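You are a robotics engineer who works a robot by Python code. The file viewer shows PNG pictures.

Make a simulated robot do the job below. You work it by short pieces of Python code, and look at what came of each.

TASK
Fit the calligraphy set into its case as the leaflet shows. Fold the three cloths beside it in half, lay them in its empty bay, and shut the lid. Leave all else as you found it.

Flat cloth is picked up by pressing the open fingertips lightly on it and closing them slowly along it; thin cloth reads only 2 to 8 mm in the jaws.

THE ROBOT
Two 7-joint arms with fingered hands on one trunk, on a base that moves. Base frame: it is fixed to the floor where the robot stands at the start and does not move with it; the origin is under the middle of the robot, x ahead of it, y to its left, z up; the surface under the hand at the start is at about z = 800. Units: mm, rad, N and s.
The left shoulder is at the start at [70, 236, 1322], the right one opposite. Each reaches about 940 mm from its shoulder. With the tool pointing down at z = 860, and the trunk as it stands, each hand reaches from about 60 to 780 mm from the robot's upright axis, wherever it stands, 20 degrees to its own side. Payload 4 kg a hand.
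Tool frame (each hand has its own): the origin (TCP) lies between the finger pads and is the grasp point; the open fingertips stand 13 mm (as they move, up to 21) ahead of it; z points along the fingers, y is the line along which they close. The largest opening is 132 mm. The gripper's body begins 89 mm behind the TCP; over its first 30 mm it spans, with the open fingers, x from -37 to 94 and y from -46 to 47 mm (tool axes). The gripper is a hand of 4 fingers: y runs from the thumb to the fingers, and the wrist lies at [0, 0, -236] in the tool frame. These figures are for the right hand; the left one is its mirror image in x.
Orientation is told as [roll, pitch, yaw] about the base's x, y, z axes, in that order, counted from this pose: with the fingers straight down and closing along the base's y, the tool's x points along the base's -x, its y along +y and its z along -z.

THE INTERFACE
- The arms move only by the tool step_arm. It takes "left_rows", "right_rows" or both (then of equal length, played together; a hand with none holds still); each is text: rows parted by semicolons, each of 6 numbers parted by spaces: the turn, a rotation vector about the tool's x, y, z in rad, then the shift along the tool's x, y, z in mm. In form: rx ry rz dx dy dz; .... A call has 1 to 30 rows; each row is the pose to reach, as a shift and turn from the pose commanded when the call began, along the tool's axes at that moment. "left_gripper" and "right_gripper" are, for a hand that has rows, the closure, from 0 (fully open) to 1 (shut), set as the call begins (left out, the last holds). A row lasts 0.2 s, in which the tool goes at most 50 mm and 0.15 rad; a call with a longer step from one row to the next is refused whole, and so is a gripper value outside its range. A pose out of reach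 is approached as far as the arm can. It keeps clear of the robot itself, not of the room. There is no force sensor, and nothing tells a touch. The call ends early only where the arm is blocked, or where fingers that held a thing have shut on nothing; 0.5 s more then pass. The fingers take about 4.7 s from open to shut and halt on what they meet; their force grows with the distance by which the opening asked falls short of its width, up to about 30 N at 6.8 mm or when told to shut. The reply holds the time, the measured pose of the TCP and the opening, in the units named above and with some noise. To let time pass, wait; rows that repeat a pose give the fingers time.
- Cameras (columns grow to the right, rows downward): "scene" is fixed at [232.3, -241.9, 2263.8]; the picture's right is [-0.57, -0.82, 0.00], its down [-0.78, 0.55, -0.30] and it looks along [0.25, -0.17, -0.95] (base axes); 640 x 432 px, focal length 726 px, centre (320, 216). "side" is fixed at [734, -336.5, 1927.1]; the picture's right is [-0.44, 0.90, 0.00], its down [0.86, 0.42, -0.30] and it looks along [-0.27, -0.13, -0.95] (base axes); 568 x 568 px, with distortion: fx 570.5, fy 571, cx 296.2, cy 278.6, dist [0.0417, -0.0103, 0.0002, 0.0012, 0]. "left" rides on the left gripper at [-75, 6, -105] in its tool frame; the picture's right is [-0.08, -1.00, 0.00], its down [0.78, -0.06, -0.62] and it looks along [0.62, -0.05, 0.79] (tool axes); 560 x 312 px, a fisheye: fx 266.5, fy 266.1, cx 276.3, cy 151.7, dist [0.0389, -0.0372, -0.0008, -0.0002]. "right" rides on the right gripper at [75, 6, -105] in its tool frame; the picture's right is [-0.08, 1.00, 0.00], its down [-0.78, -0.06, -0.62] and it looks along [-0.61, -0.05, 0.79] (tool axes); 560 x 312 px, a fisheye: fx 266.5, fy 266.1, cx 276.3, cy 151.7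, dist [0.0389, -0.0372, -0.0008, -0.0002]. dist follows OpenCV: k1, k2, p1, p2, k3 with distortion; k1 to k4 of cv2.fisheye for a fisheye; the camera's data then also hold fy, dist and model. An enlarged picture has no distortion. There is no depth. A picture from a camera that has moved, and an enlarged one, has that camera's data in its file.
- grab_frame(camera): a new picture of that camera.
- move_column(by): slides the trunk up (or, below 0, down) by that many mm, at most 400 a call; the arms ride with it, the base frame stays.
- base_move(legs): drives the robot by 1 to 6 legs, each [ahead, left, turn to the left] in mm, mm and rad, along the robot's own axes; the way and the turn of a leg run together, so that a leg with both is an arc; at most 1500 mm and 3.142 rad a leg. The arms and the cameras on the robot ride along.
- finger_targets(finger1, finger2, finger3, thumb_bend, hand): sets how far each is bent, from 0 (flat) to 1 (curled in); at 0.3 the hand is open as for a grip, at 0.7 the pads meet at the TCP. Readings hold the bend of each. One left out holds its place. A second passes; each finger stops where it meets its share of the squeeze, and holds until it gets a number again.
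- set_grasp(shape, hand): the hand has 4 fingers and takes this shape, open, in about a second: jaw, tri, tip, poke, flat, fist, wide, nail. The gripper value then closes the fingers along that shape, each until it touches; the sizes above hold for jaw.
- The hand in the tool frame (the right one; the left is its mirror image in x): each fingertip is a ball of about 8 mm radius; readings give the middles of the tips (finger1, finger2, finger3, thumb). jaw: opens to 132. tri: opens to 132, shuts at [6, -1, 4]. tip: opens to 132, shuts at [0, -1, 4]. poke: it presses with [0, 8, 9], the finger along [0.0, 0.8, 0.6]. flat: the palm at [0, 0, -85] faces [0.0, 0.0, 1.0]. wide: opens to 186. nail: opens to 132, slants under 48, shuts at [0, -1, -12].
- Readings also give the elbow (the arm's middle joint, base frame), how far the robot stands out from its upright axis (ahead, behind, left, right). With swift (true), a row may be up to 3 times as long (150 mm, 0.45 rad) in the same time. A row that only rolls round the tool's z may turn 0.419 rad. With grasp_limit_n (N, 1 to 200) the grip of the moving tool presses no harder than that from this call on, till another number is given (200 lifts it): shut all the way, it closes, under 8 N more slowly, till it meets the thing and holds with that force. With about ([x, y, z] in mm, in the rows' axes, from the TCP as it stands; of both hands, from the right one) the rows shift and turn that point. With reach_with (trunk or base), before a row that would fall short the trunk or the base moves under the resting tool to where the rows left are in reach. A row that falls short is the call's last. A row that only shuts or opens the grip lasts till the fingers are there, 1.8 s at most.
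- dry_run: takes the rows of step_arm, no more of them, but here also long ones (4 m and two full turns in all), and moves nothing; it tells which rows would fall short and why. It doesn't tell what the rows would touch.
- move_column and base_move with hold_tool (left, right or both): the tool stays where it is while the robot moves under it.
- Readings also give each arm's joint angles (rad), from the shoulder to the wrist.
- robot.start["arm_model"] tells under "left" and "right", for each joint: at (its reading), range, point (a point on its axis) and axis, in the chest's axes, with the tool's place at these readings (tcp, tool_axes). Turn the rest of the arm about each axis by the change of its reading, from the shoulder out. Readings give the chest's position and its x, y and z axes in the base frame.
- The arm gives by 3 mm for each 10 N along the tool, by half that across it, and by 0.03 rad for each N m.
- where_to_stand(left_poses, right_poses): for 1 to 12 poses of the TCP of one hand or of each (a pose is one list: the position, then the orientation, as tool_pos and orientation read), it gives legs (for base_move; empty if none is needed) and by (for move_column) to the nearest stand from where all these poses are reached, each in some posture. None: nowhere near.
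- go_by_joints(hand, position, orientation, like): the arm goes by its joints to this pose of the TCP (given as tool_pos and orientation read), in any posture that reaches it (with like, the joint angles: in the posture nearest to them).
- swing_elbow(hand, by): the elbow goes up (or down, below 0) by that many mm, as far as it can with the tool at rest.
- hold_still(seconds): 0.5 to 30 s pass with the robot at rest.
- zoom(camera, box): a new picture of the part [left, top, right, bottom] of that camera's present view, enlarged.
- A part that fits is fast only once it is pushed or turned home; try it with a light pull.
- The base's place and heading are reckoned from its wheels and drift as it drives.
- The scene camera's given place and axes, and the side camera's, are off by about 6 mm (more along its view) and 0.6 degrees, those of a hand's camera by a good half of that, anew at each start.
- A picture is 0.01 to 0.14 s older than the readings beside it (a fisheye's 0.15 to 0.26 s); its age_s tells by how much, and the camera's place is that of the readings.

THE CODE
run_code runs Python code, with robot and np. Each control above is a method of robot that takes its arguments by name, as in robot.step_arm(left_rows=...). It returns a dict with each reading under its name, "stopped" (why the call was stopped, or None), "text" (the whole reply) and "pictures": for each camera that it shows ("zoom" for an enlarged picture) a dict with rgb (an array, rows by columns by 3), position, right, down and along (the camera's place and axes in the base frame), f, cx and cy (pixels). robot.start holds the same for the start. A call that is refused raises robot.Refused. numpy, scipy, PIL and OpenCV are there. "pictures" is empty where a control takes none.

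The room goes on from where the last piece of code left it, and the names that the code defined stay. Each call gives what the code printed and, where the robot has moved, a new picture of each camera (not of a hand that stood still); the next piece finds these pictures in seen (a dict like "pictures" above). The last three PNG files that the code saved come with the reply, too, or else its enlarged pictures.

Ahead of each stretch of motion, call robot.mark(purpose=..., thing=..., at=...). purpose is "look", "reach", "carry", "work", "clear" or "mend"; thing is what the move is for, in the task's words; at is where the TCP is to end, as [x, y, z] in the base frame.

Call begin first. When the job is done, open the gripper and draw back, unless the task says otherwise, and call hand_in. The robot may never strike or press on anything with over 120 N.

Request:
begin()

```text
The code runs in /workdir/runs/start0.
t: 0.0
left_tool_pos: [558.6, -7.6, 1165.6]
left_orientation: [-0.004, 0.007, -0.002]
left_gripper_width: 131.8
left_shape: jaw
left_bend: [0.3, 0.3, 0.3, 0.3]
left_fingertips: [[-23.1, 74.5, 5.4], [-0.6, 74.4, 5.3], [22.4, 74.2, 5.0], [0.1, -76.0, 4.3]]
left_joint angles: [2.176, 0.038, -2.026, 1.377, -1.272, 0.681, -1.843]
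left_elbow: [363.8, 221.1, 1508.9]
right_tool_pos: [353.8, -452.0, 1105.1]
right_orientation: [0.002, 0.009, 0.0]
right_gripper_width: 131.8
right_shape: jaw
right_bend: [0.3, 0.3, 0.3, 0.3]
right_fingertips: [[22.7, 74.5, 4.9], [0.3, 74.0, 5.3], [-22.7, 74.2, 4.4], [0.4, -74.4, 3.8]]
right_joint angles: [0.093, 2.044, -0.093, 2.222, -1.285, 0.38, 0.661]
right_elbow: [87.0, -546.0, 1480.1]
trunk travel left (down, up): [-801.0, 139.0]
robot x, y, heading: [0.7, -0.1, -0.002]
stands out: [660.0, 290.0, 300.0, 630.0]
chest position: [3.8, -2.4, 1321.9]
chest axes: [[1.0, 0.0, -0.003], [0.0, 1.0, 0.0018], [0.003, -0.0018, 1.0]]
at 0 s; pictures: scene, right, left, side
```

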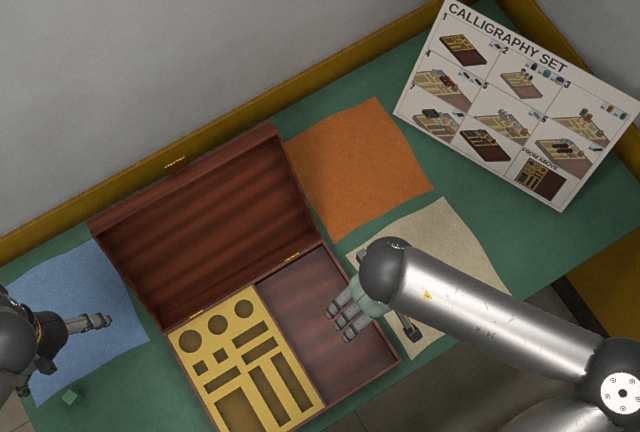

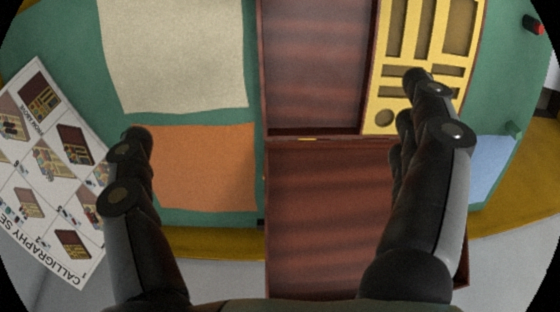

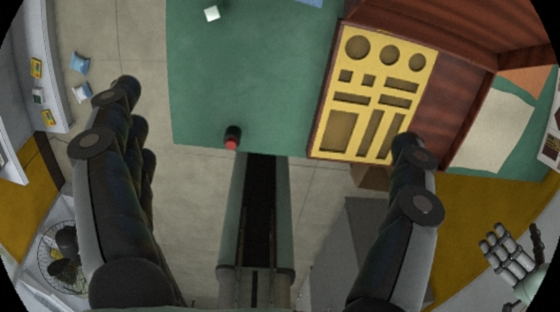

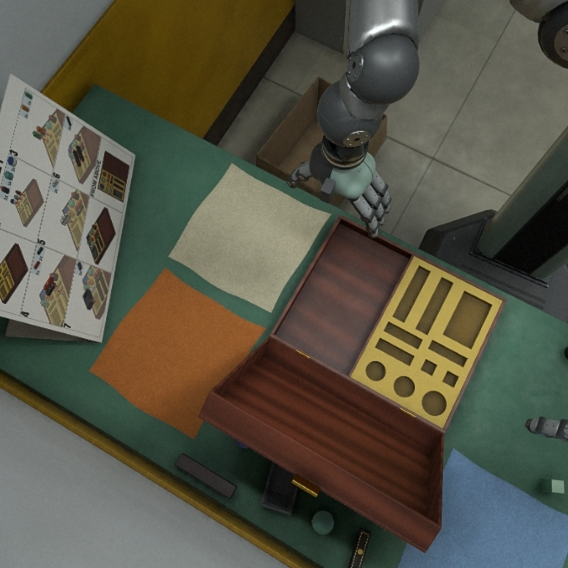

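```python
print(robot.start.keys())
print(robot.start['arm_model'])
for k,v in robot.start['pictures'].items():
    print(k,{a:b for a,b in v.items() if a!='rgb'})
from PIL import Image
def save(p,name):
    Image.fromarray(p['rgb']).save(name)
z=robot.zoom(camera='scene',box=[390,0,640,215]); print(z['text'])
p=z['pictures']['zoom']; print(p['rgb'].shape,{a:b for a,b in p.items() if a!='rgb'})
save(p,'leaf.png')
z=robot.zoom(camera='side',box=[0,70,150,350]); save(z['pictures']['zoom'],'leaf2.png')
z=robot.zoom(camera='side',box=[150,400,420,568]); save(z['pictures']['zoom'],'parts.png')
```

```text
dict_keys(['stopped', 'text', 't', 'left_tool_pos', 'left_orientation', 'left_gripper_width', 'left_shape', 'left_bend', 'left_fingertips', 'left_joint angles', 'left_elbow', 'right_tool_pos', 'right_orientation', 'right_gripper_width', 'right_shape', 'right_bend', 'right_fingertips', 'right_joint angles', 'right_elbow', 'trunk travel left (down, up)', 'robot x, y, heading', 'stands out', 'chest position', 'chest axes', 'pictures', 'arm_model'])
{'left': {'at': [2.17695, 0.03875, -2.02703, 1.37706, -1.27235, 0.68033, -1.84324], 'range': [[-1.15192, 2.96706], [-0.40143, 2.56563], [-2.56563, 2.56563], [0.03491, 2.51327], [-1.46608, 1.46608], [-2.00713, 2.00713], [-3.00197, 3.00197]], 'point': [[66.1, 164.7, 0.2], [66.1, 237.9, 0.0], [151.5, 242.1, 59.6], [359.6, 223.6, 187.9], [504.5, -14.4, 145.0], [551.9, -1.6, 83.9], [551.8, -2.0, 28.9]], 'axis': [[0.0, -1.0, 0.0018], [-0.5721, 0.0015, 0.8202], [-0.8196, -0.0398, -0.5716], [0.4996, 0.4388, -0.7469], [-0.7502, -0.212, -0.6263], [-0.2671, 0.9636, -0.0061], [0.0018, 0.0069, 1.0]], 'slides': [False, False, False, False, False, False, False], 'tcp': [551.5, -3.3, -152.5], 'tool_axes': [[-1.0, 0.0021, 0.0018], [0.002, 1.0, -0.0069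], [-0.0018, -0.0069, -1.0]]}, 'right': {'at': [0.09303, 2.04396, -0.0932, 2.22215, -1.28404, 0.37961, 0.66131], 'range': [[-1.15192, 2.96706], [-0.40143, 2.56563], [-2.56563, 2.56563], [0.03491, 2.51327], [-1.46608, 1.46608], [-2.00713, 2.00713], [-3.00197, 3.00197]], 'point': [[66.1, -159.8, 0.8], [66.1, -233.1, 0.9], [61.5, -325.8, 48.3], [82.3, -543.3, 159.5], [330.2, -424.7, 96.7], [347.9, -447.8, 23.8], [347.7, -447.9, -31.2]], 'axis': [[0.0, -1.0, 0.0018], [-0.9954, -0.0002, -0.0959], [-0.0437, -0.8893, 0.4553], [0.0076, 0.4554, 0.8903], [0.5709, -0.7329, 0.37], [0.7896, 0.6136, -0.0028], [-0.0026, -0.0012, -1.0]], 'slides': [False, False, False, False, False, False, False], 'tcp': [347.2, -448.1, -212.6], 'tool_axes': [[-1.0, 0.0008, 0.0026], [0.0008, 1.0, -0.0012], [-0.0026, -0.0012, -1.0]]}}
scene {'position': array([ 232.3, -241.9, 2263.8]), 'right': array([-0.5719, -0.8203,  0.    ]), 'down': array([-0.7823,  0.5454, -0.3009]), 'along': array([ 0.2469, -0.1721, -0.9536]), 'f': 726.0, 'cx': 320.0, 'cy': 216.0, 'age_s': 0.021}
right {'position': array([ 279.4, -445.9, 1210.7]), 'right': array([0.0788, 0.9969, 0.0018]), 'down': array([ 0.79  , -0.0636,  0.6098]), 'along': array([ 0.608 , -0.0466, -0.7926]), 'f': 266.5, 'cx': 276.3, 'cy': 151.7, 'fy': 266.1, 'dist': array([ 0.0389, -0.0372, -0.0008, -0.0002]), 'model': 'fisheye', 'age_s': 0.212}
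left {'position': array([ 633.9,   -2. , 1269.7]), 'right': array([ 0.0748, -0.9971,  0.0024]), 'down': array([-0.7801, -0.0571,  0.6231]), 'along': array([-0.6211, -0.0485, -0.7822]), 'f': 266.5, 'cx': 276.3, 'cy': 151.7, 'fy': 266.1, 'dist': array([ 0.0389, -0.0372, -0.0008, -0.0002]), 'model': 'fisheye', 'age_s': 0.182}
side {'position': array([ 734. , -336.5, 1927.1]), 'right': array([-0.4382,  0.8989,  0.    ]), 'down': array([ 0.8577,  0.4182, -0.2991]), 'along': array([-0.2688, -0.1311, -0.9542]), 'f': 570.5, 'cx': 296.2, 'cy': 278.6, 'fy': 571.0, 'dist': array([ 0.0417, -0.0103,  0.0002,  0.0012,  0.    ]), 'model': 'radial', 'age_s': 0.022}
2.01 times; it has an f, cx and cy of its own
(432, 640, 3) {'position': array([ 232.3, -241.9, 2263.8]), 'right': array([-0.5719, -0.8203,  0.    ]), 'down': array([-0.7823,  0.5454, -0.3009]), 'along': array([ 0.2469, -0.1721, -0.9536]), 'f': 1458.7, 'cx': -3.0, 'cy': 434.0, 'age_s': 0.021}
at 0 s; pictures: leaf.png, leaf2.png, parts.png
```

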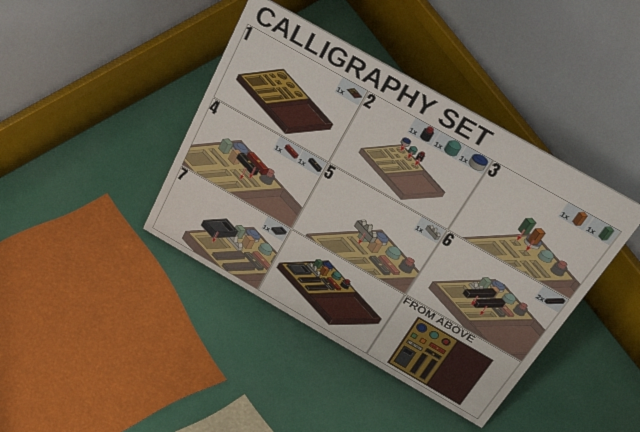

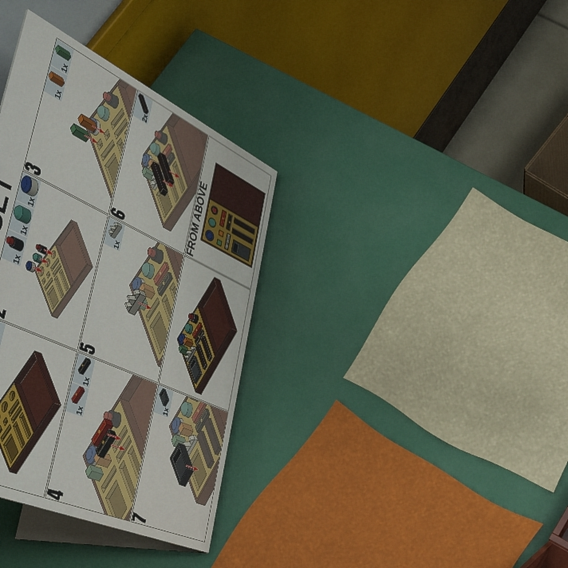

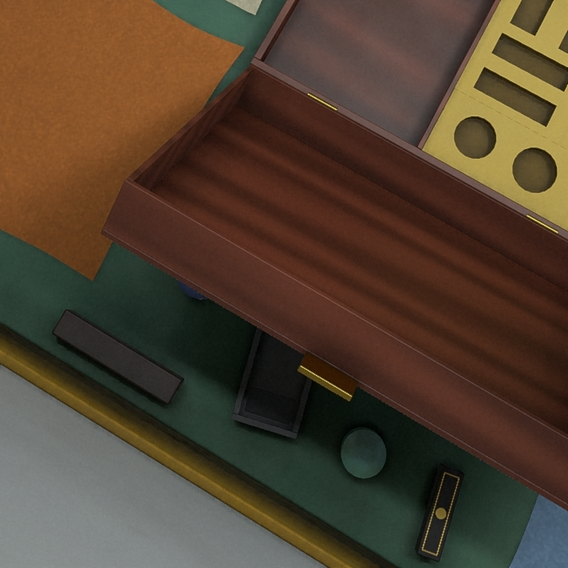

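```python
import cv2
def zm(cam,box,name=None):
    z=robot.zoom(camera=cam,box=box)['pictures']['zoom']
    if name: save(z,name)
    return z
a=zm('scene',[430,10,570,105],'a.png')
b=zm('scene',[520,60,640,170],'b.png')
c=zm('scene',[400,50,540,170],'c.png')
```

```text
at 0 s; pictures: a.png, b.png, c.png
```

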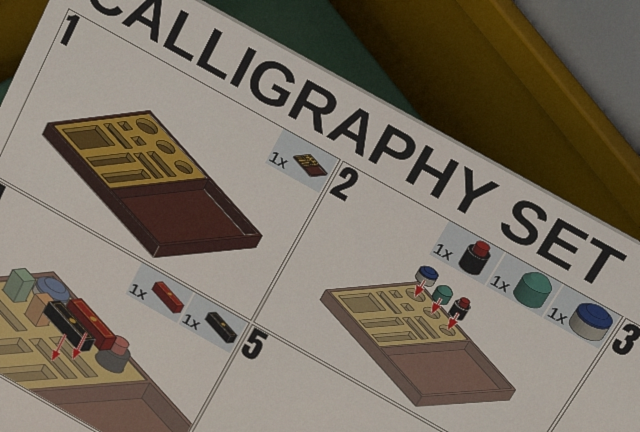

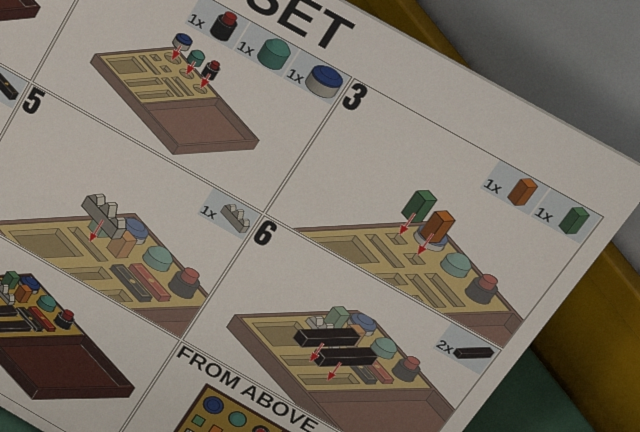

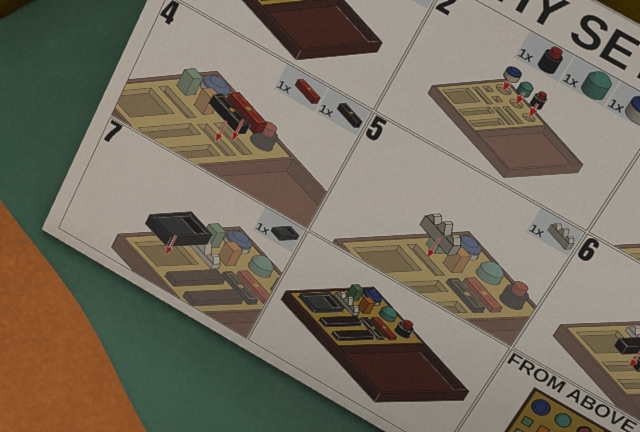

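```python
a=zm('scene',[500,140,600,210],'a.png')
b=zm('side',[85,135,145,215],'b.png')
c=zm('scene',[0,216,320,432],'c.png')
```

```text
at 0 s; pictures: a.png, b.png, c.png
```

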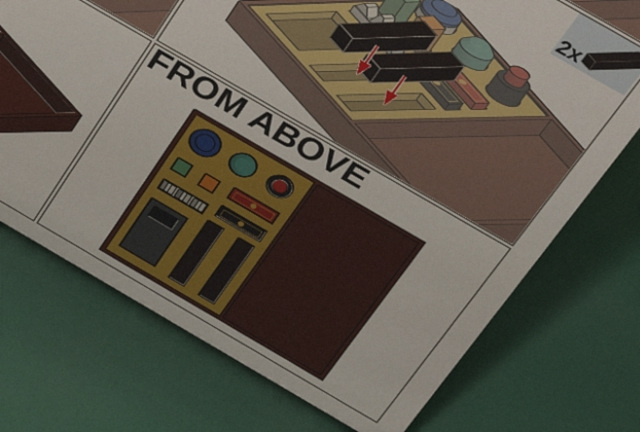

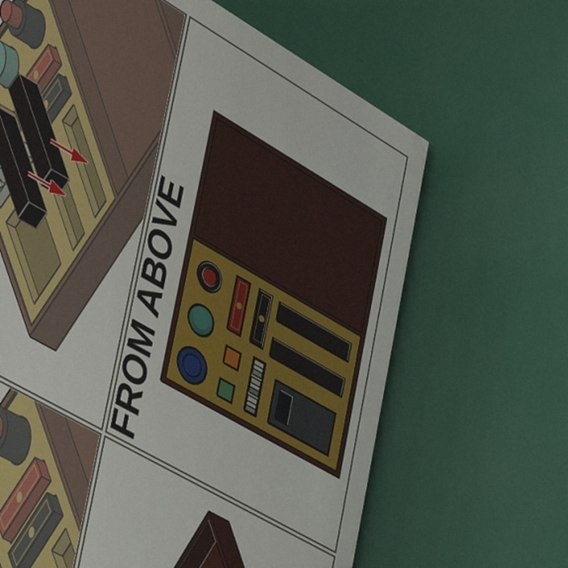

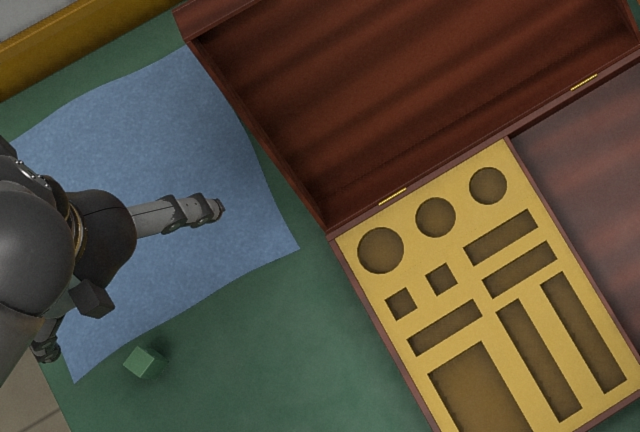

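```python
a=zm('side',[384,340,568,568],'a.png')
b=zm('left',[140,0,460,180],'b.png')
c=zm('side',[330,240,520,440],'c.png')
```

```text
at 0 s; pictures: a.png, b.png, c.png
```

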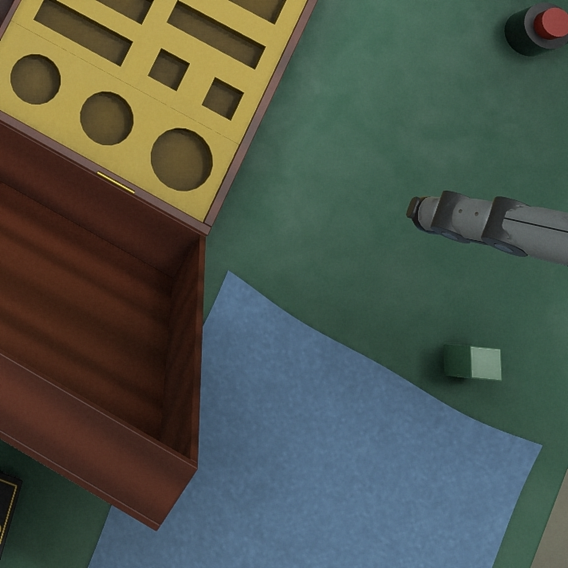

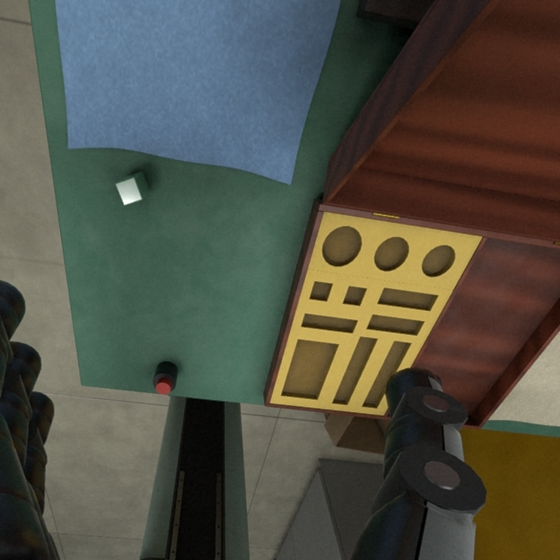

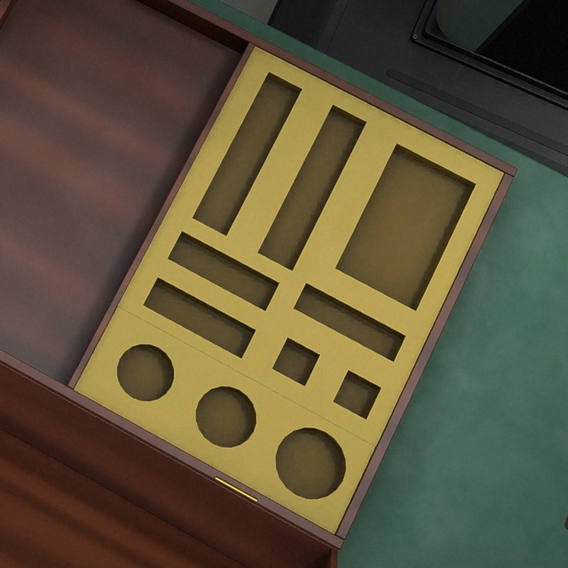

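```python
from scipy.spatial.transform import Rotation as Rot
def proj(p,P):
    P=np.asarray(P,float); sh=P.shape[:-1]
    d=P.reshape(-1,3)-np.array(p['position'])
    x=d@np.array(p['right']); y=d@np.array(p['down']); z=d@np.array(p['along'])
    m=p.get('model'); f=p['f']; fy=p.get('fy',f)
    if m=='fisheye':
        r=np.hypot(x,y); th=np.arctan2(r,z); k=p['dist']
        td=th*(1+k[0]*th**2+k[1]*th**4+k[2]*th**6+k[3]*th**8)
        s=td/np.maximum(r,1e-9); u=x*s; v=y*s
        bad=th>1.45
        u[bad]=1e3; v[bad]=1e3
    else:
        u=x/z; v=y/z
        if m=='radial':
            k1,k2,p1,p2,k3=p['dist']; r2=u*u+v*v
            c=1+k1*r2+k2*r2**2+k3*r2**3
            u,v=u*c+2*p1*u*v+p2*(r2+2*u*u), v*c+p1*(r2+2*v*v)+2*p2*u*v
        u[z<=0]=1e3
    return np.stack([f*u+p['cx'],fy*v+p['cy']],-1).reshape(sh+(2,))
def ray(p,uv):
    m=p.get('model'); f=p['f']; fy=p.get('fy',f)
    a=(uv[0]-p['cx'])/f; b=(uv[1]-p['cy'])/fy
    if m=='fisheye':
        td=np.hypot(a,b); k=p['dist']; th=td
        for i in range(30):
            th=td/(1+k[0]*th**2+k[1]*th**4+k[2]*th**6+k[3]*th**8)
        s=np.sin(th)/max(td,1e-9); v=np.array([a*s,b*s,np.cos(th)])
    elif m=='radial':
        K=np.array([[f,0,p['cx']],[0,fy,p['cy']],[0,0,1.]])
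        q=cv2.undistortPoints(np.array([[uv]],float),K,np.array(p['dist']))[0,0]
        v=np.array([q[0],q[1],1])
    else: v=np.array([a,b,1])
    d=v[0]*np.array(p['right'])+v[1]*np.array(p['down'])+v[2]*np.array(p['along'])
    return np.array(p['position'],float),d/np.linalg.norm(d)
def onz(p,uv,z):
    o,d=ray(p,uv); return o+d*(z-o[2])/d[2]
def tri(*obs):
    A=np.zeros((3,3)); b=np.zeros(3); R=[]
    for p,uv in obs:
        o,d=ray(p,uv); M=np.eye(3)-np.outer(d,d); A+=M; b+=M@o; R.append((o,M))
    X=np.linalg.solve(A,b)
    return X,[round(float(np.linalg.norm(M@(X-o))),1) for o,M in R]
def ortho(p,x0,x1,y0,y1,z,s=1.0,grid=50,gain=1.0):
    # picture: up=+x, left=+y
    xs=np.arange(x1,x0,-1/s); ys=np.arange(y1,y0,-1/s)
    X,Y=np.meshgrid(xs,ys,indexing='ij')
    uv=proj(p,np.stack([X,Y,np.full_like(X,z)],-1)).astype(np.float32)
    im=cv2.remap(p['rgb'],uv[...,0],uv[...,1],cv2.INTER_CUBIC)
    im=np.clip(im.astype(float)*gain,0,255).astype(np.uint8)
    if grid:
        ov=im.copy()
        for x in np.arange(np.ceil(x0/grid)*grid,x1,grid):
            r=int(round((x1-x)*s)); cv2.line(ov,(0,r),(im.shape[1],r),(255,255,255),1)
        for y in np.arange(np.ceil(y0/grid)*grid,y1,grid):
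            c=int(round((y1-y)*s)); cv2.line(ov,(c,0),(c,im.shape[0]),(255,255,255),1)
        im=cv2.addWeighted(im,0.78,ov,0.22,0)
        for x in np.arange(np.ceil(x0/grid)*grid,x1,grid):
            r=int(round((x1-x)*s)); cv2.putText(im,str(int(x)),(2,r-2),0,0.38,(255,255,0),1)
        for y in np.arange(np.ceil(y0/grid)*grid,y1,grid):
            c=int(round((y1-y)*s)); cv2.putText(im,str(int(y)),(c+2,11),0,0.38,(0,255,255),1)
    return im
def sv(im,name): Image.fromarray(im).save(name)
S0=robot.start['pictures']
sv(ortho(S0['scene'],200,1000,-1150,250,800,0.8,100,1.4),'a.png')
sv(ortho(S0['side'],200,1000,-1150,250,800,0.8,100,1.4),'b.png')
sv(ortho(S0['left'],200,1000,-600,250,800,0.9,100,1.2),'c.png')
```

```text
at 0 s; pictures: a.png, b.png, c.png
```

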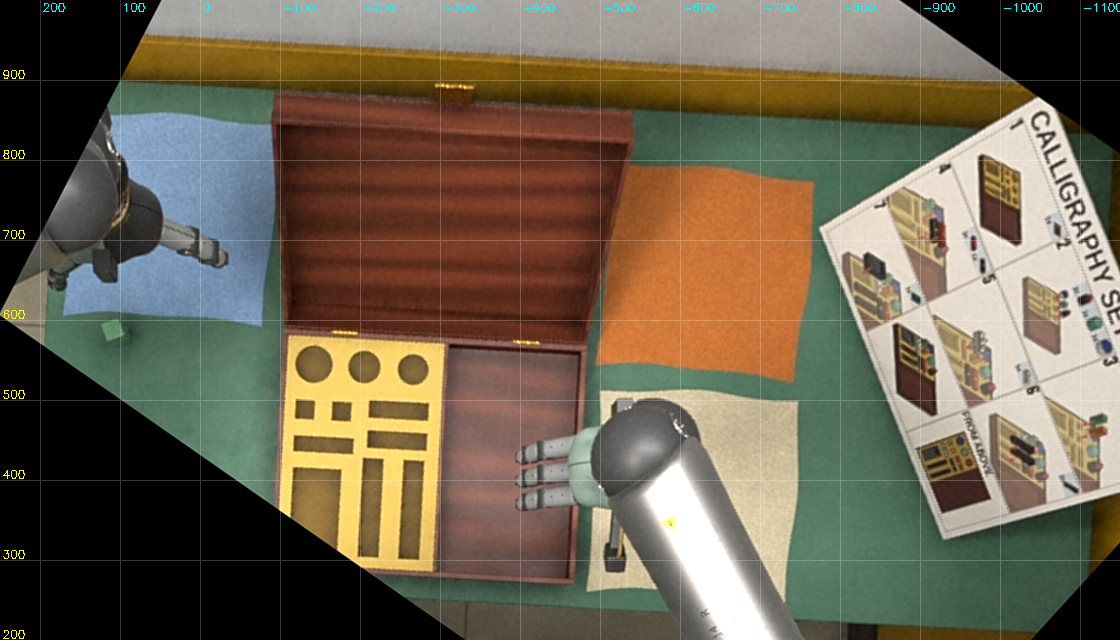

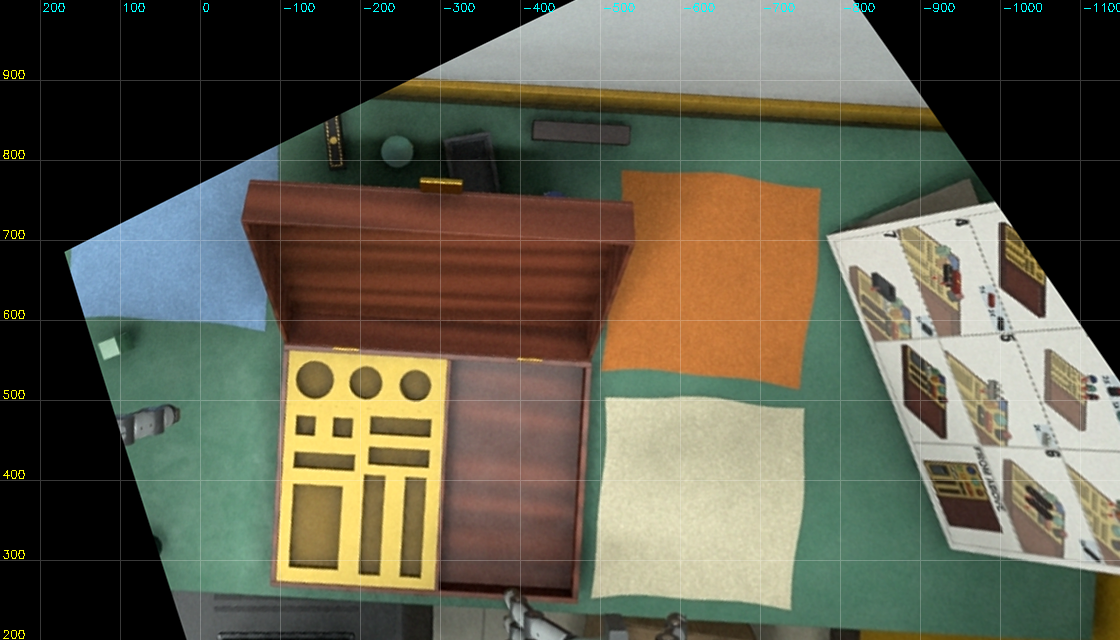

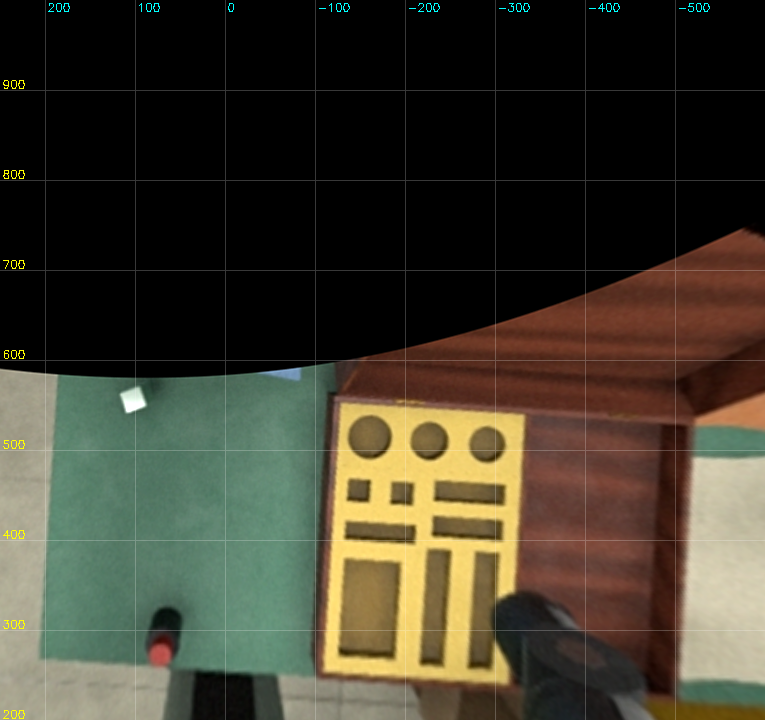

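```python
Zs1=zm('scene',[70,100,420,400],'a.png')
Zd1=zm('side',[180,200,530,550],'b.png')
Zd2=zm('side',[220,420,380,568])
sv(np.clip(255*(Zd2['rgb']/255.)**0.55,0,255).astype(np.uint8),'c.png')
```

```text
at 0 s; pictures: a.png, b.png, c.png
```

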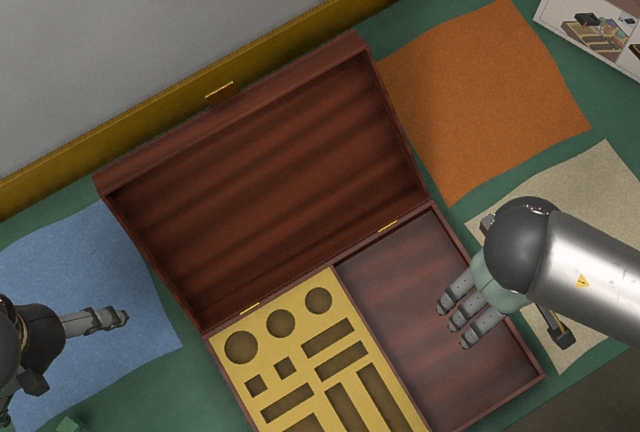

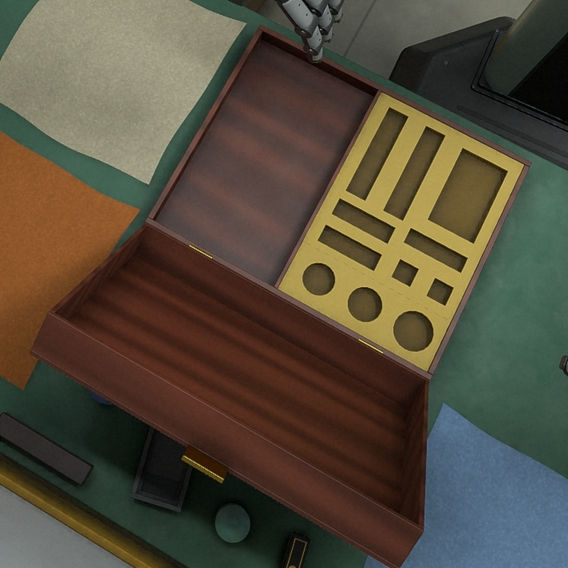

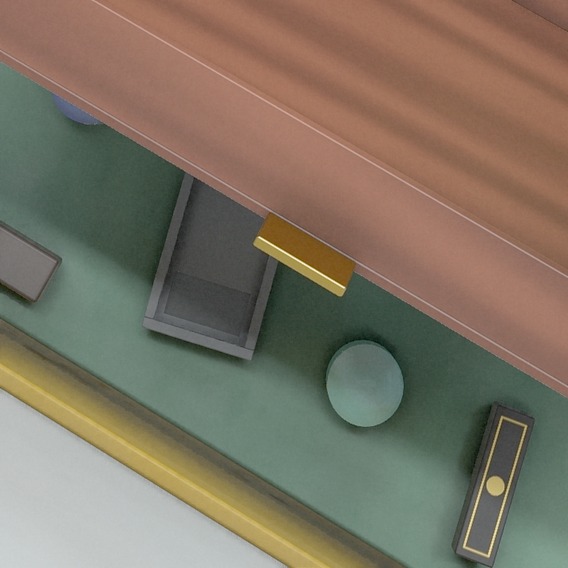

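```python
pts={'lid outer L':((93,174),(401,569)),'lid outer R':((356,30),(32,352)),'lid rim L':((101,196),(424,527)),'lid rim R':((368,48),(51,312)),
'hinge L':((202,337),(432,377)),'hinge R':((434,204),(147,219)),'front R':((545,377),(261,27)),
'beige far L':((465,224),(149,183)),'beige near L':((561,373),(246,23)),'orange near L':((449,204),(139,209)),'blue near R':((183,347),(444,404)),
'pocket big':((240,347),(413,331)),'pocket mid':((280,323),(365,304)),'pocket small':((318,301),(319,279)),'handle':((219,90),(201,469))}
for k,(a,b) in pts.items():
    X,e=tri((Zs1,a),(Zd1,b)); print(k,X.round(0),e)
print(robot.start['text'])
```

```text
lid outer L [ 763. -124. 1070.] [0.4, 0.4]
lid outer R [ 743. -489. 1063.] [1.3, 1.3]
lid rim L [ 725. -122. 1089.] [2.1, 2.1]
lid rim R [ 705. -485. 1085.] [3.0, 3.0]
hinge L [ 574. -112.  853.] [2.1, 2.1]
hinge R [ 551. -478.  840.] [3.6, 3.6]
front R [ 268. -461.  843.] [2.4, 2.4]
beige far L [ 506. -500.  819.] [2.7, 2.7]
beige near L [ 261. -484.  818.] [1.3, 1.3]
orange near L [ 542. -496.  827.] [1.8, 1.8]
blue near R [589. -78. 805.] [1.9, 1.9]
pocket big [ 535. -147.  844.] [3.1, 3.1]
pocket mid [ 531. -209.  847.] [2.8, 2.8]
pocket small [ 528. -267.  844.] [2.8, 2.8]
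handle [ 766. -307. 1076.] [3.4, 3.4]
t: 0.0
left_tool_pos: [558.6, -7.6, 1165.6]
left_orientation: [-0.004, 0.007, -0.002]
left_gripper_width: 131.8
left_shape: jaw
left_bend: [0.3, 0.3, 0.3, 0.3]
left_fingertips: [[-23.1, 74.5, 5.4], [-0.6, 74.4, 5.3], [22.4, 74.2, 5.0], [0.1, -76.0, 4.3]]
left_joint angles: [2.176, 0.038, -2.026, 1.377, -1.272, 0.681, -1.843]
left_elbow: [363.8, 221.1, 1508.9]
right_tool_pos: [353.8, -452.0, 1105.1]
right_orientation: [0.002, 0.009, 0.0]
right_gripper_width: 131.8
right_shape: jaw
right_bend: [0.3, 0.3, 0.3, 0.3]
right_fingertips: [[22.7, 74.5, 4.9], [0.3, 74.0, 5.3], [-22.7, 74.2, 4.4], [0.4, -74.4, 3.8]]
right_joint angles: [0.093, 2.044, -0.093, 2.222, -1.285, 0.38, 0.661]
right_elbow: [87.0, -546.0, 1480.1]
trunk travel left (down, up): [-801.0, 139.0]
robot x, y, heading: [0.7, -0.1, -0.002]
stands out: [660.0, 290.0, 300.0, 630.0]
chest position: [3.8, -2.4, 1321.9]
chest axes: [[1.0, 0.0, -0.003], [0.0, 1.0, 0.0018], [0.003, -0.0018, 1.0]]
at 0 s; pictures: none, as the robot has not moved
```

```python
def br(p,g=0.6): return np.clip(255*(p['rgb']/255.)**g,0,255).astype(np.uint8)
Zl1=zm('left',[130,12,430,312]); sv(br(Zl1,0.7),'a.png')
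Zd3=zm('side',[228,0,568,340]); sv(br(Zd3,0.6),'b.png')
Zd4=zm('side',[150,420,260,530]); sv(br(Zd4,0.6),'c.png')
```

```text
at 0 s; pictures: a.png, b.png, c.png
```

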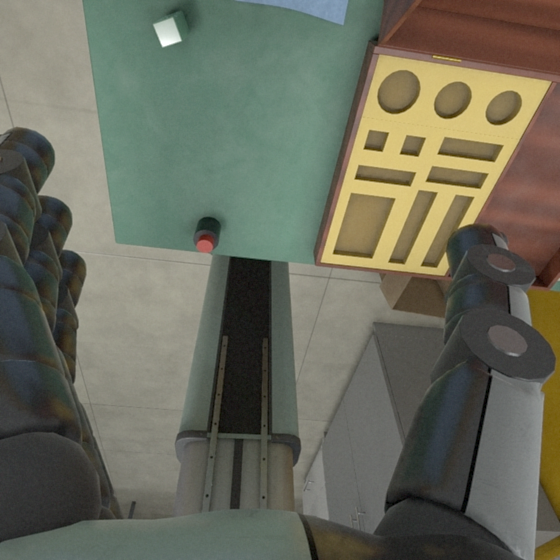

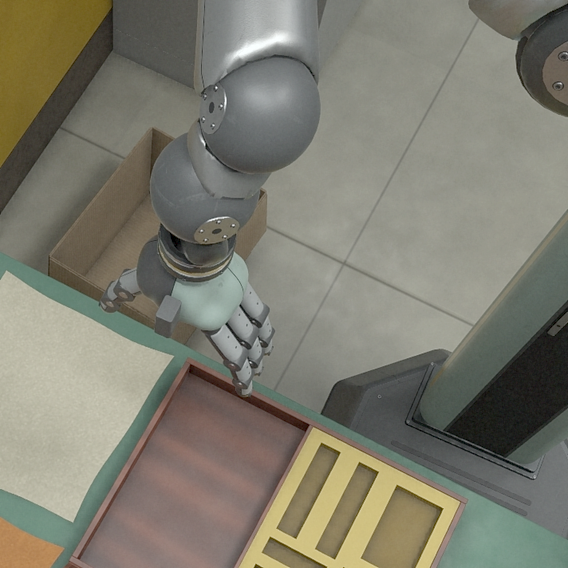

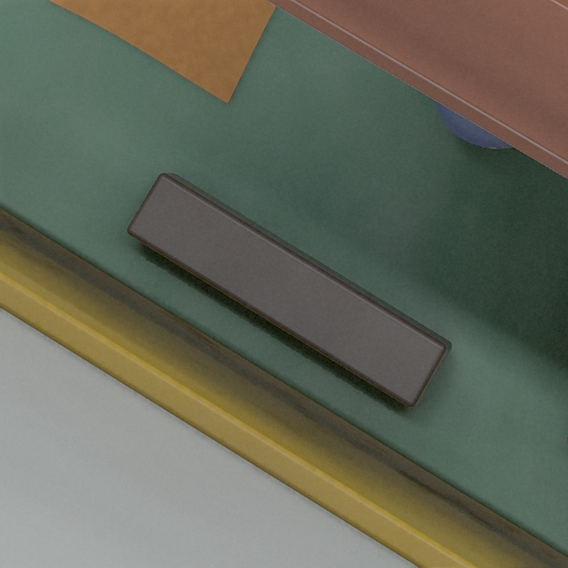

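```python
R0=np.diag([-1.,1,-1])
def RO(o): return Rot.from_euler('xyz',o).as_matrix()@R0
def OR(R): return Rot.from_matrix(R@R0.T).as_euler('xyz')
def RD(yaw,roll=0,pitch=0): # degrees; tilt about the base axes is applied after the yaw
    return Rot.from_euler('y',pitch,degrees=True).as_matrix()@Rot.from_euler('x',roll,degrees=True).as_matrix()@Rot.from_euler('z',yaw,degrees=True).as_matrix()@R0
ST={'r':robot.start}
CMD={h:(np.array(robot.start[h+'_tool_pos'],float),RO(robot.start[h+'_orientation'])) for h in('left','right')}
def meas(h,r=None):
    r=r or ST['r']; return np.array(r[h+'_tool_pos'],float),RO(r[h+'_orientation'])
def path(start,wps,v=42,w=0.125,blend=40,vend=None,n=None):
    # smooth path through the waypoints, with rounded corners and eased ends
    P=[start[0]]+[np.array(p,float) for p,_ in wps]; Rs=[start[1]]
    for _,R in wps: Rs.append(Rs[-1] if R is None else R)
    dp=[];dq=[];L=[]
    for i in range(len(P)-1):
        rv=Rot.from_matrix(Rs[i].T@Rs[i+1]).as_rotvec()
        l=max(np.linalg.norm(P[i+1]-P[i]),np.linalg.norm(rv)/w*v,1e-3); k=max(int(l),2)
        for t in np.arange(k)/k:
            dp.append(P[i]+t*(P[i+1]-P[i])); dq.append(Rs[i]@Rot.from_rotvec(rv*t).as_matrix())
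    dp.append(P[-1]); dq.append(Rs[-1]); dp=np.array(dp); N=len(dp)
    sp=dp.copy()
    for i in range(N):
        b=int(min(blend,i,N-1-i))
        if b>0: sp[i]=dp[i-b:i+b+1].mean(0)
    if n is None: n=int(np.ceil((N-1)/v))+(2 if N>1.2*v else (1 if N>8 else 0)); n=max(n,1)
    wgt=np.ones(n)
    if n>=3: wgt[0]=0.5; wgt[-1]=0.35
    if n>=6: wgt[-2]=0.7
    s=np.cumsum(wgt)/wgt.sum()*(N-1)
    out=[]
    for x in s:
        i=min(int(x),N-2); f=x-i
        rv=Rot.from_matrix(dq[i].T@dq[i+1]).as_rotvec()
        out.append((sp[i]*(1-f)+sp[i+1]*f,dq[i]@Rot.from_rotvec(rv*f).as_matrix()))
    return out
def rows(start,poses):
    p0,Ra=start; o=[]
    for p,R in poses:
        rv=Rot.from_matrix(Ra.T@R).as_rotvec(); d=Ra.T@(p-p0)
        o.append(' '.join('%.4f'%x for x in rv)+' '+' '.join('%.2f'%x for x in d))
    return '; '.join(o)
def dry(h,wps,start=None,**k):
    ps=path(CMD[h],wps,**k)
    if len(ps)>30: ps=[ps[int(round(i))] for i in np.linspace(0,len(ps)-1,30)]
    r=robot.dry_run(**{h+'_rows':rows(CMD[h],ps)}); print(r['text']); return r
def status(hs=('left','right')):
    r=ST['r']
    for h in hs:
        p,R=meas(h)
        print(h,p.round(1),np.degrees(r[h+'_orientation']).round(1),'w',r[h+'_gripper_width'],'err',(p-CMD[h][0]).round(1),np.degrees(Rot.from_matrix(R@CMD[h][1].T).as_rotvec()).round(1),'elbow',r[h+'_elbow'],'q',r[h+'_joint angles'])
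    print('t',r['t'],'chest',r['chest position'],'base',r['robot x, y, heading'],'stopped',r['stopped'])
def play(poses,grip=None,**kw):
    # poses: {hand:[(p,R),...]}
    n=max(len(v) for v in poses.values())
    poses={h:v+[v[-1]]*(n-len(v)) for h,v in poses.items()}
    i=0
    while i<n:
        a={h+'_rows':rows(CMD[h],v[i:i+30]) for h,v in poses.items()}
        if grip and i==0:
            for h,g in grip.items(): a[h+'_gripper']=float(g)
        r=robot.step_arm(**a,**kw); ST['r']=r
        for h,v in poses.items(): CMD[h]=v[min(i+30,n)-1]
        if r['stopped']:
            print('STOPPED',r['text'])
            for h in poses: CMD[h]=meas(h)
            raise RuntimeError('stopped')
        i+=30
    return r
def go(h,wps,g=None,lim=None,**k):
    kw={}
    if lim: kw['grasp_limit_n']=lim
    return play({h:path(CMD[h],wps,**k)},None if g is None else {h:g},**kw)
def G(wid): return float(np.clip(1-wid/132.,0,1))
AM=robot.start['arm_model']
def fk(h,q,chest=None):
    m=AM[h]; T=np.eye(3); t=np.zeros(3); pts=[]
    for i in range(7):
        p=np.array(m['point'][i]); a=np.array(m['axis'][i]); a=a/np.linalg.norm(a)
        pts.append(T@p+t)
        Ri=Rot.from_rotvec(a*(q[i]-m['at'][i])).as_matrix()
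        t=t+T@(p-Ri@p); T=T@Ri
    pts.append(T@np.array(m['tcp'])+t); R=T@np.array(m['tool_axes']).T
    if chest is None: c=np.array(ST['r']['chest position']); A=np.array(ST['r']['chest axes']).T
    else: c=np.array(chest,float); A=np.eye(3)
    return np.array(pts)@A.T+c,A@R
print(fk('left',robot.start['left_joint angles'])[0].round(0))
for uv in [(445,350),(330,390),(415,425),(535,470)]: print(uv,onz(Zd3,uv,250).round(0))
for uv in [(152,128),(50,255),(266,195)]: print('box',uv,onz(Zd3,uv,200).round(0))
r=dry('left',[((715,240,930),RD(90))])
```

```text
[[  70.  162. 1322.]
 [  70.  236. 1322.]
 [ 156.  240. 1381.]
 [ 364.  221. 1509.]
 [ 509.  -18. 1465.]
 [ 556.   -5. 1404.]
 [ 555.   -5. 1349.]
 [ 554.   -6. 1167.]]
(445, 350) [-218. -103.  250.]
(330, 390) [ -47. -269.  250.]
(415, 425) [ -51. -101.  250.]
(535, 470) [-65. 127. 250.]
box (152, 128) [-458. -830.  200.]
box (50, 255) [ -94. -886.  200.]
box (266, 195) [-414. -549.  200.]
every row is in reach
left fingertips at the last pose, as now bent (base frame): [[640.0, 264.0, 926.0], [640.0, 241.0, 926.0], [640.0, 218.0, 926.0], [790.0, 241.0, 927.0]]
at 0 s; pictures: scene, side
```

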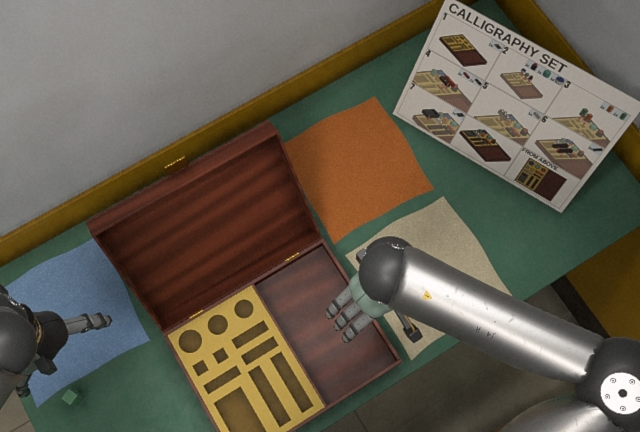

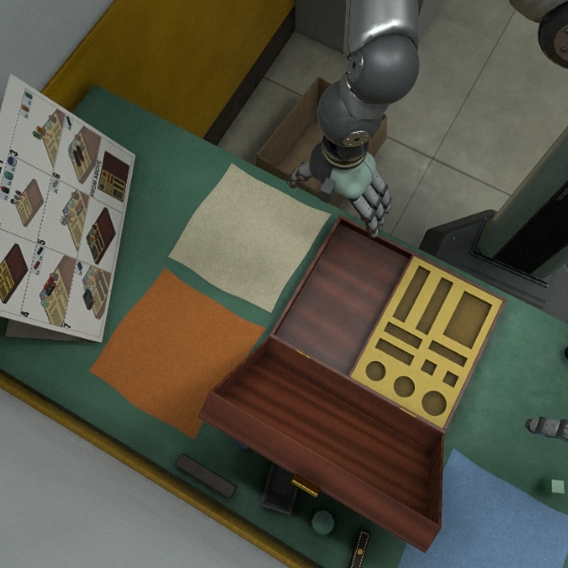

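```python
CAL={}
CAL['L0']=zm('left',[290,10,470,190]); CAL['R0']=zm('right',[350,0,500,150])
CAL['scene0']=zm('scene',[120,280,345,432]); CAL['side0']=zm('side',[335,245,520,435])
CAL['side_rh']=zm('side',[280,130,400,250]); CAL['scene_rh']=zm('scene',[310,270,430,360]); CAL['scene_lh']=zm('scene',[0,290,130,410])
robot.mark(purpose='look',thing='parts of the calligraphy set hidden behind the lid, and the room under the table',at=[715,240,930])
go('left',[((715,240,930),RD(90))]); status(['left'])
a=zm('left',[160,20,400,260]); sv(br(a),'a.png')
```

```text
left [716.1 239.2 930.1] [ 0.1  0.1 89.9] w 131.8 err [ 1.1 -0.8  0.1] [-0.1  0.1 -0.1] elbow [417.9, 244.9, 1299.9] q [1.569, 0.091, -2.353, 0.468, -1.143, 0.682, -1.038]
t 3.5 chest [4.4, -1.4, 1322.0] base [0.7, -0.1, -0.002] stopped None
at 4 s; pictures: scene, left, side, a.png
```

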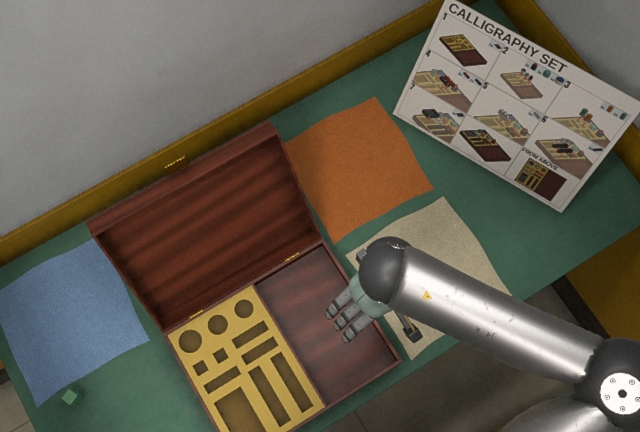

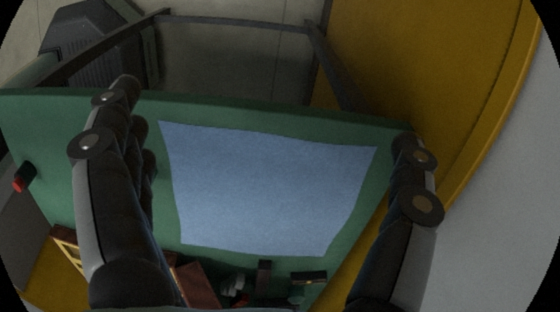

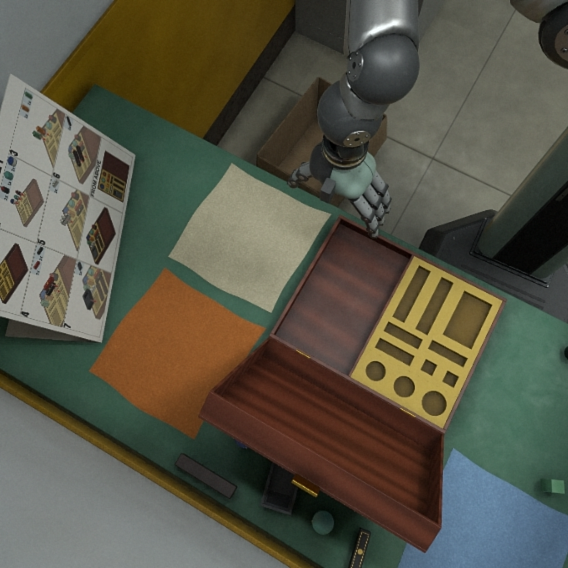

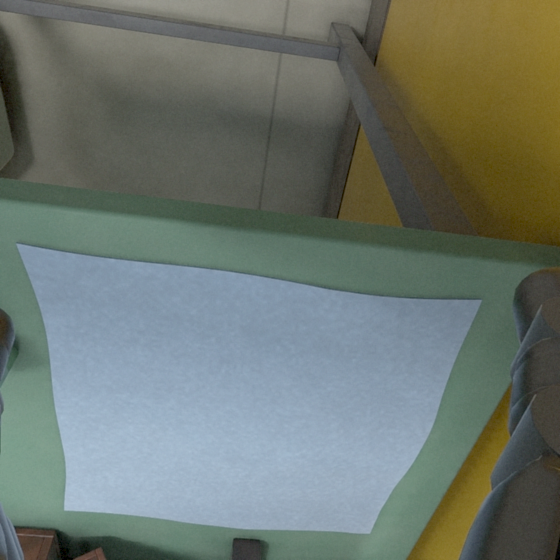

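```python
L1=seen['left']
Za=zm('left',[205,222,335,312]); sv(br(Za,0.5),'a.png')
Zb=zm('left',[20,0,200,130]); sv(br(Zb,0.55),'b.png')
Zc=zm('left',[215,256,271,312]); sv(br(Zc,0.45),'c.png')
print({k:v for k,v in L1.items() if k!='rgb'})
```

```text
{'position': array([ 710.6,  313.8, 1034.6]), 'right': array([ 0.9971,  0.0756, -0.0011]), 'down': array([ 0.0602, -0.7837,  0.6182]), 'along': array([ 0.0458, -0.6165, -0.786 ]), 'f': 266.5, 'cx': 276.3, 'cy': 151.7, 'fy': 266.1, 'dist': array([ 0.0389, -0.0372, -0.0008, -0.0002]), 'model': 'fisheye', 'age_s': 0.165}
at 4 s; pictures: a.png, b.png, c.png
```

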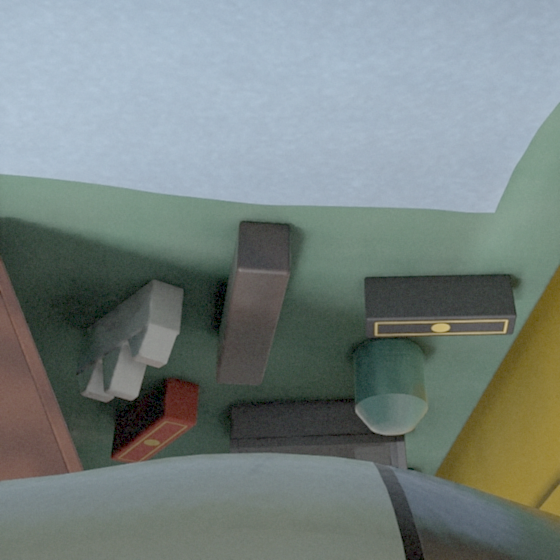

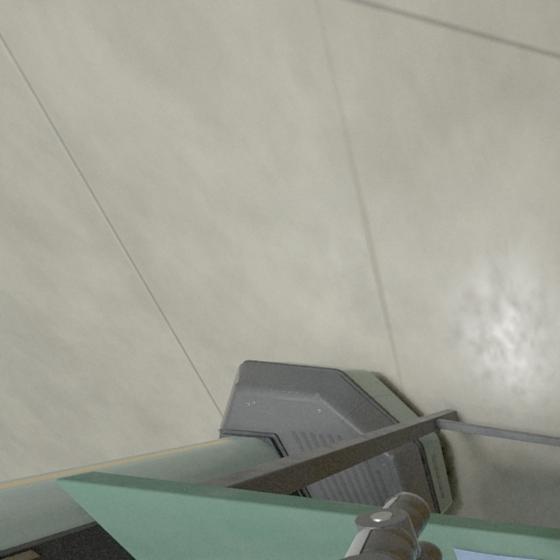

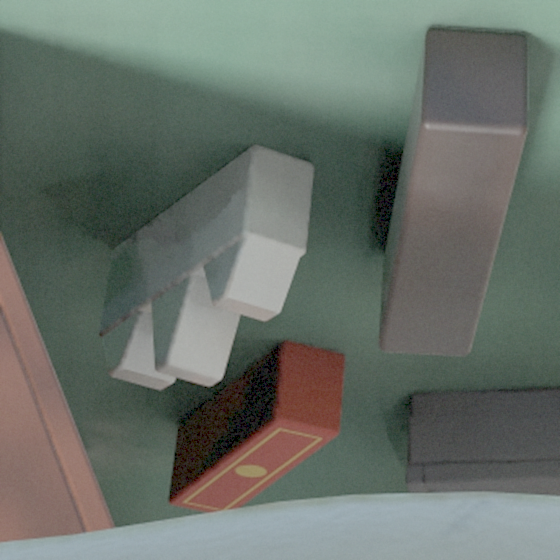

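```python
for n,uv,z in [('leg foot',(455,414),0),('leg at bar',(437,424),120),('base floor1',(378,372),0),('base floor2',(440,435),0),('base floor3',(452,500),0),('base top1',(337,370),200),('base top2',(245,362),200),('base top3',(415,440),200),('table corner',(57,479),800)]:
    print(n,onz(Zb,uv,z).round(0))
for n,uv in [('leg far foot',(308,22)),('leg near foot',(167,11))]: print(n,onz(L1,uv,0).round(0))
for n,uv,z in [('pw2 near bottom L',(241,222),800),('pw2 near bottom R',(290,223),800),('pw2 top far L',(219,383),835),('pw2 top far R',(262,384),835),('black bottom L',(366,277),800),('black bottom R',(513,274),800),
 ('rest bottom',(154,281),800),('rest bottom2',(183,290),800),('rest far',(90,326),800),('red1',(168,379),800),('red2',(197,384),800),('red3',(117,417),800),('stone L',(232,406),800),('pot',(390,340),800),('rail',(435,475),800),('rail2',(560,262),800)]:
    print(n,onz(Za,uv,z).round(0))
sv(ortho(L1,200,950,-400,260,800,1.2,50,1.5),'a.png')
print(robot.where_to_stand(right_poses=[[808,-245,830,0,0,1.57],[835,-475,820,0,0,0],[820,-165,820,0,0,0],[330,-145,850,0,0,0]])['text'])
```

```text
leg foot [304. 167.   0.]
leg at bar [293. 155. 120.]
base floor1 [ 95. 260.   0.]
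base floor2 [240. 101.   0.]
base floor3 [ 230. -127.    0.]
base top1 [117. 267. 200.]
base top2 [-95. 266. 200.]
base top3 [259. 124. 200.]
table corner [272. 207. 800.]
leg far foot [843. 135.   0.]
leg near foot [295. 164.   0.]
pw2 near bottom L [ 712. -115.  800.]
pw2 near bottom R [ 735. -115.  800.]
pw2 top far L [ 707. -199.  835.]
pw2 top far R [ 727. -198.  835.]
black bottom L [ 774. -162.  800.]
black bottom R [ 845. -153.  800.]
rest bottom [ 672. -174.  800.]
rest bottom2 [ 686. -182.  800.]
rest far [ 638. -224.  800.]
red1 [ 678. -286.  800.]
red2 [ 694. -291.  800.]
red3 [ 647. -341.  800.]
stone L [ 714. -320.  800.]
pot [ 795. -228.  800.]
rail [ 848. -419.  800.]
rail2 [ 865. -140.  800.]
legs: [[225.0, -225.0, 0.0], [0.0, 0.0, 0.262]]
by: 0.0
at 4 s; pictures: scene, side, a.png
```

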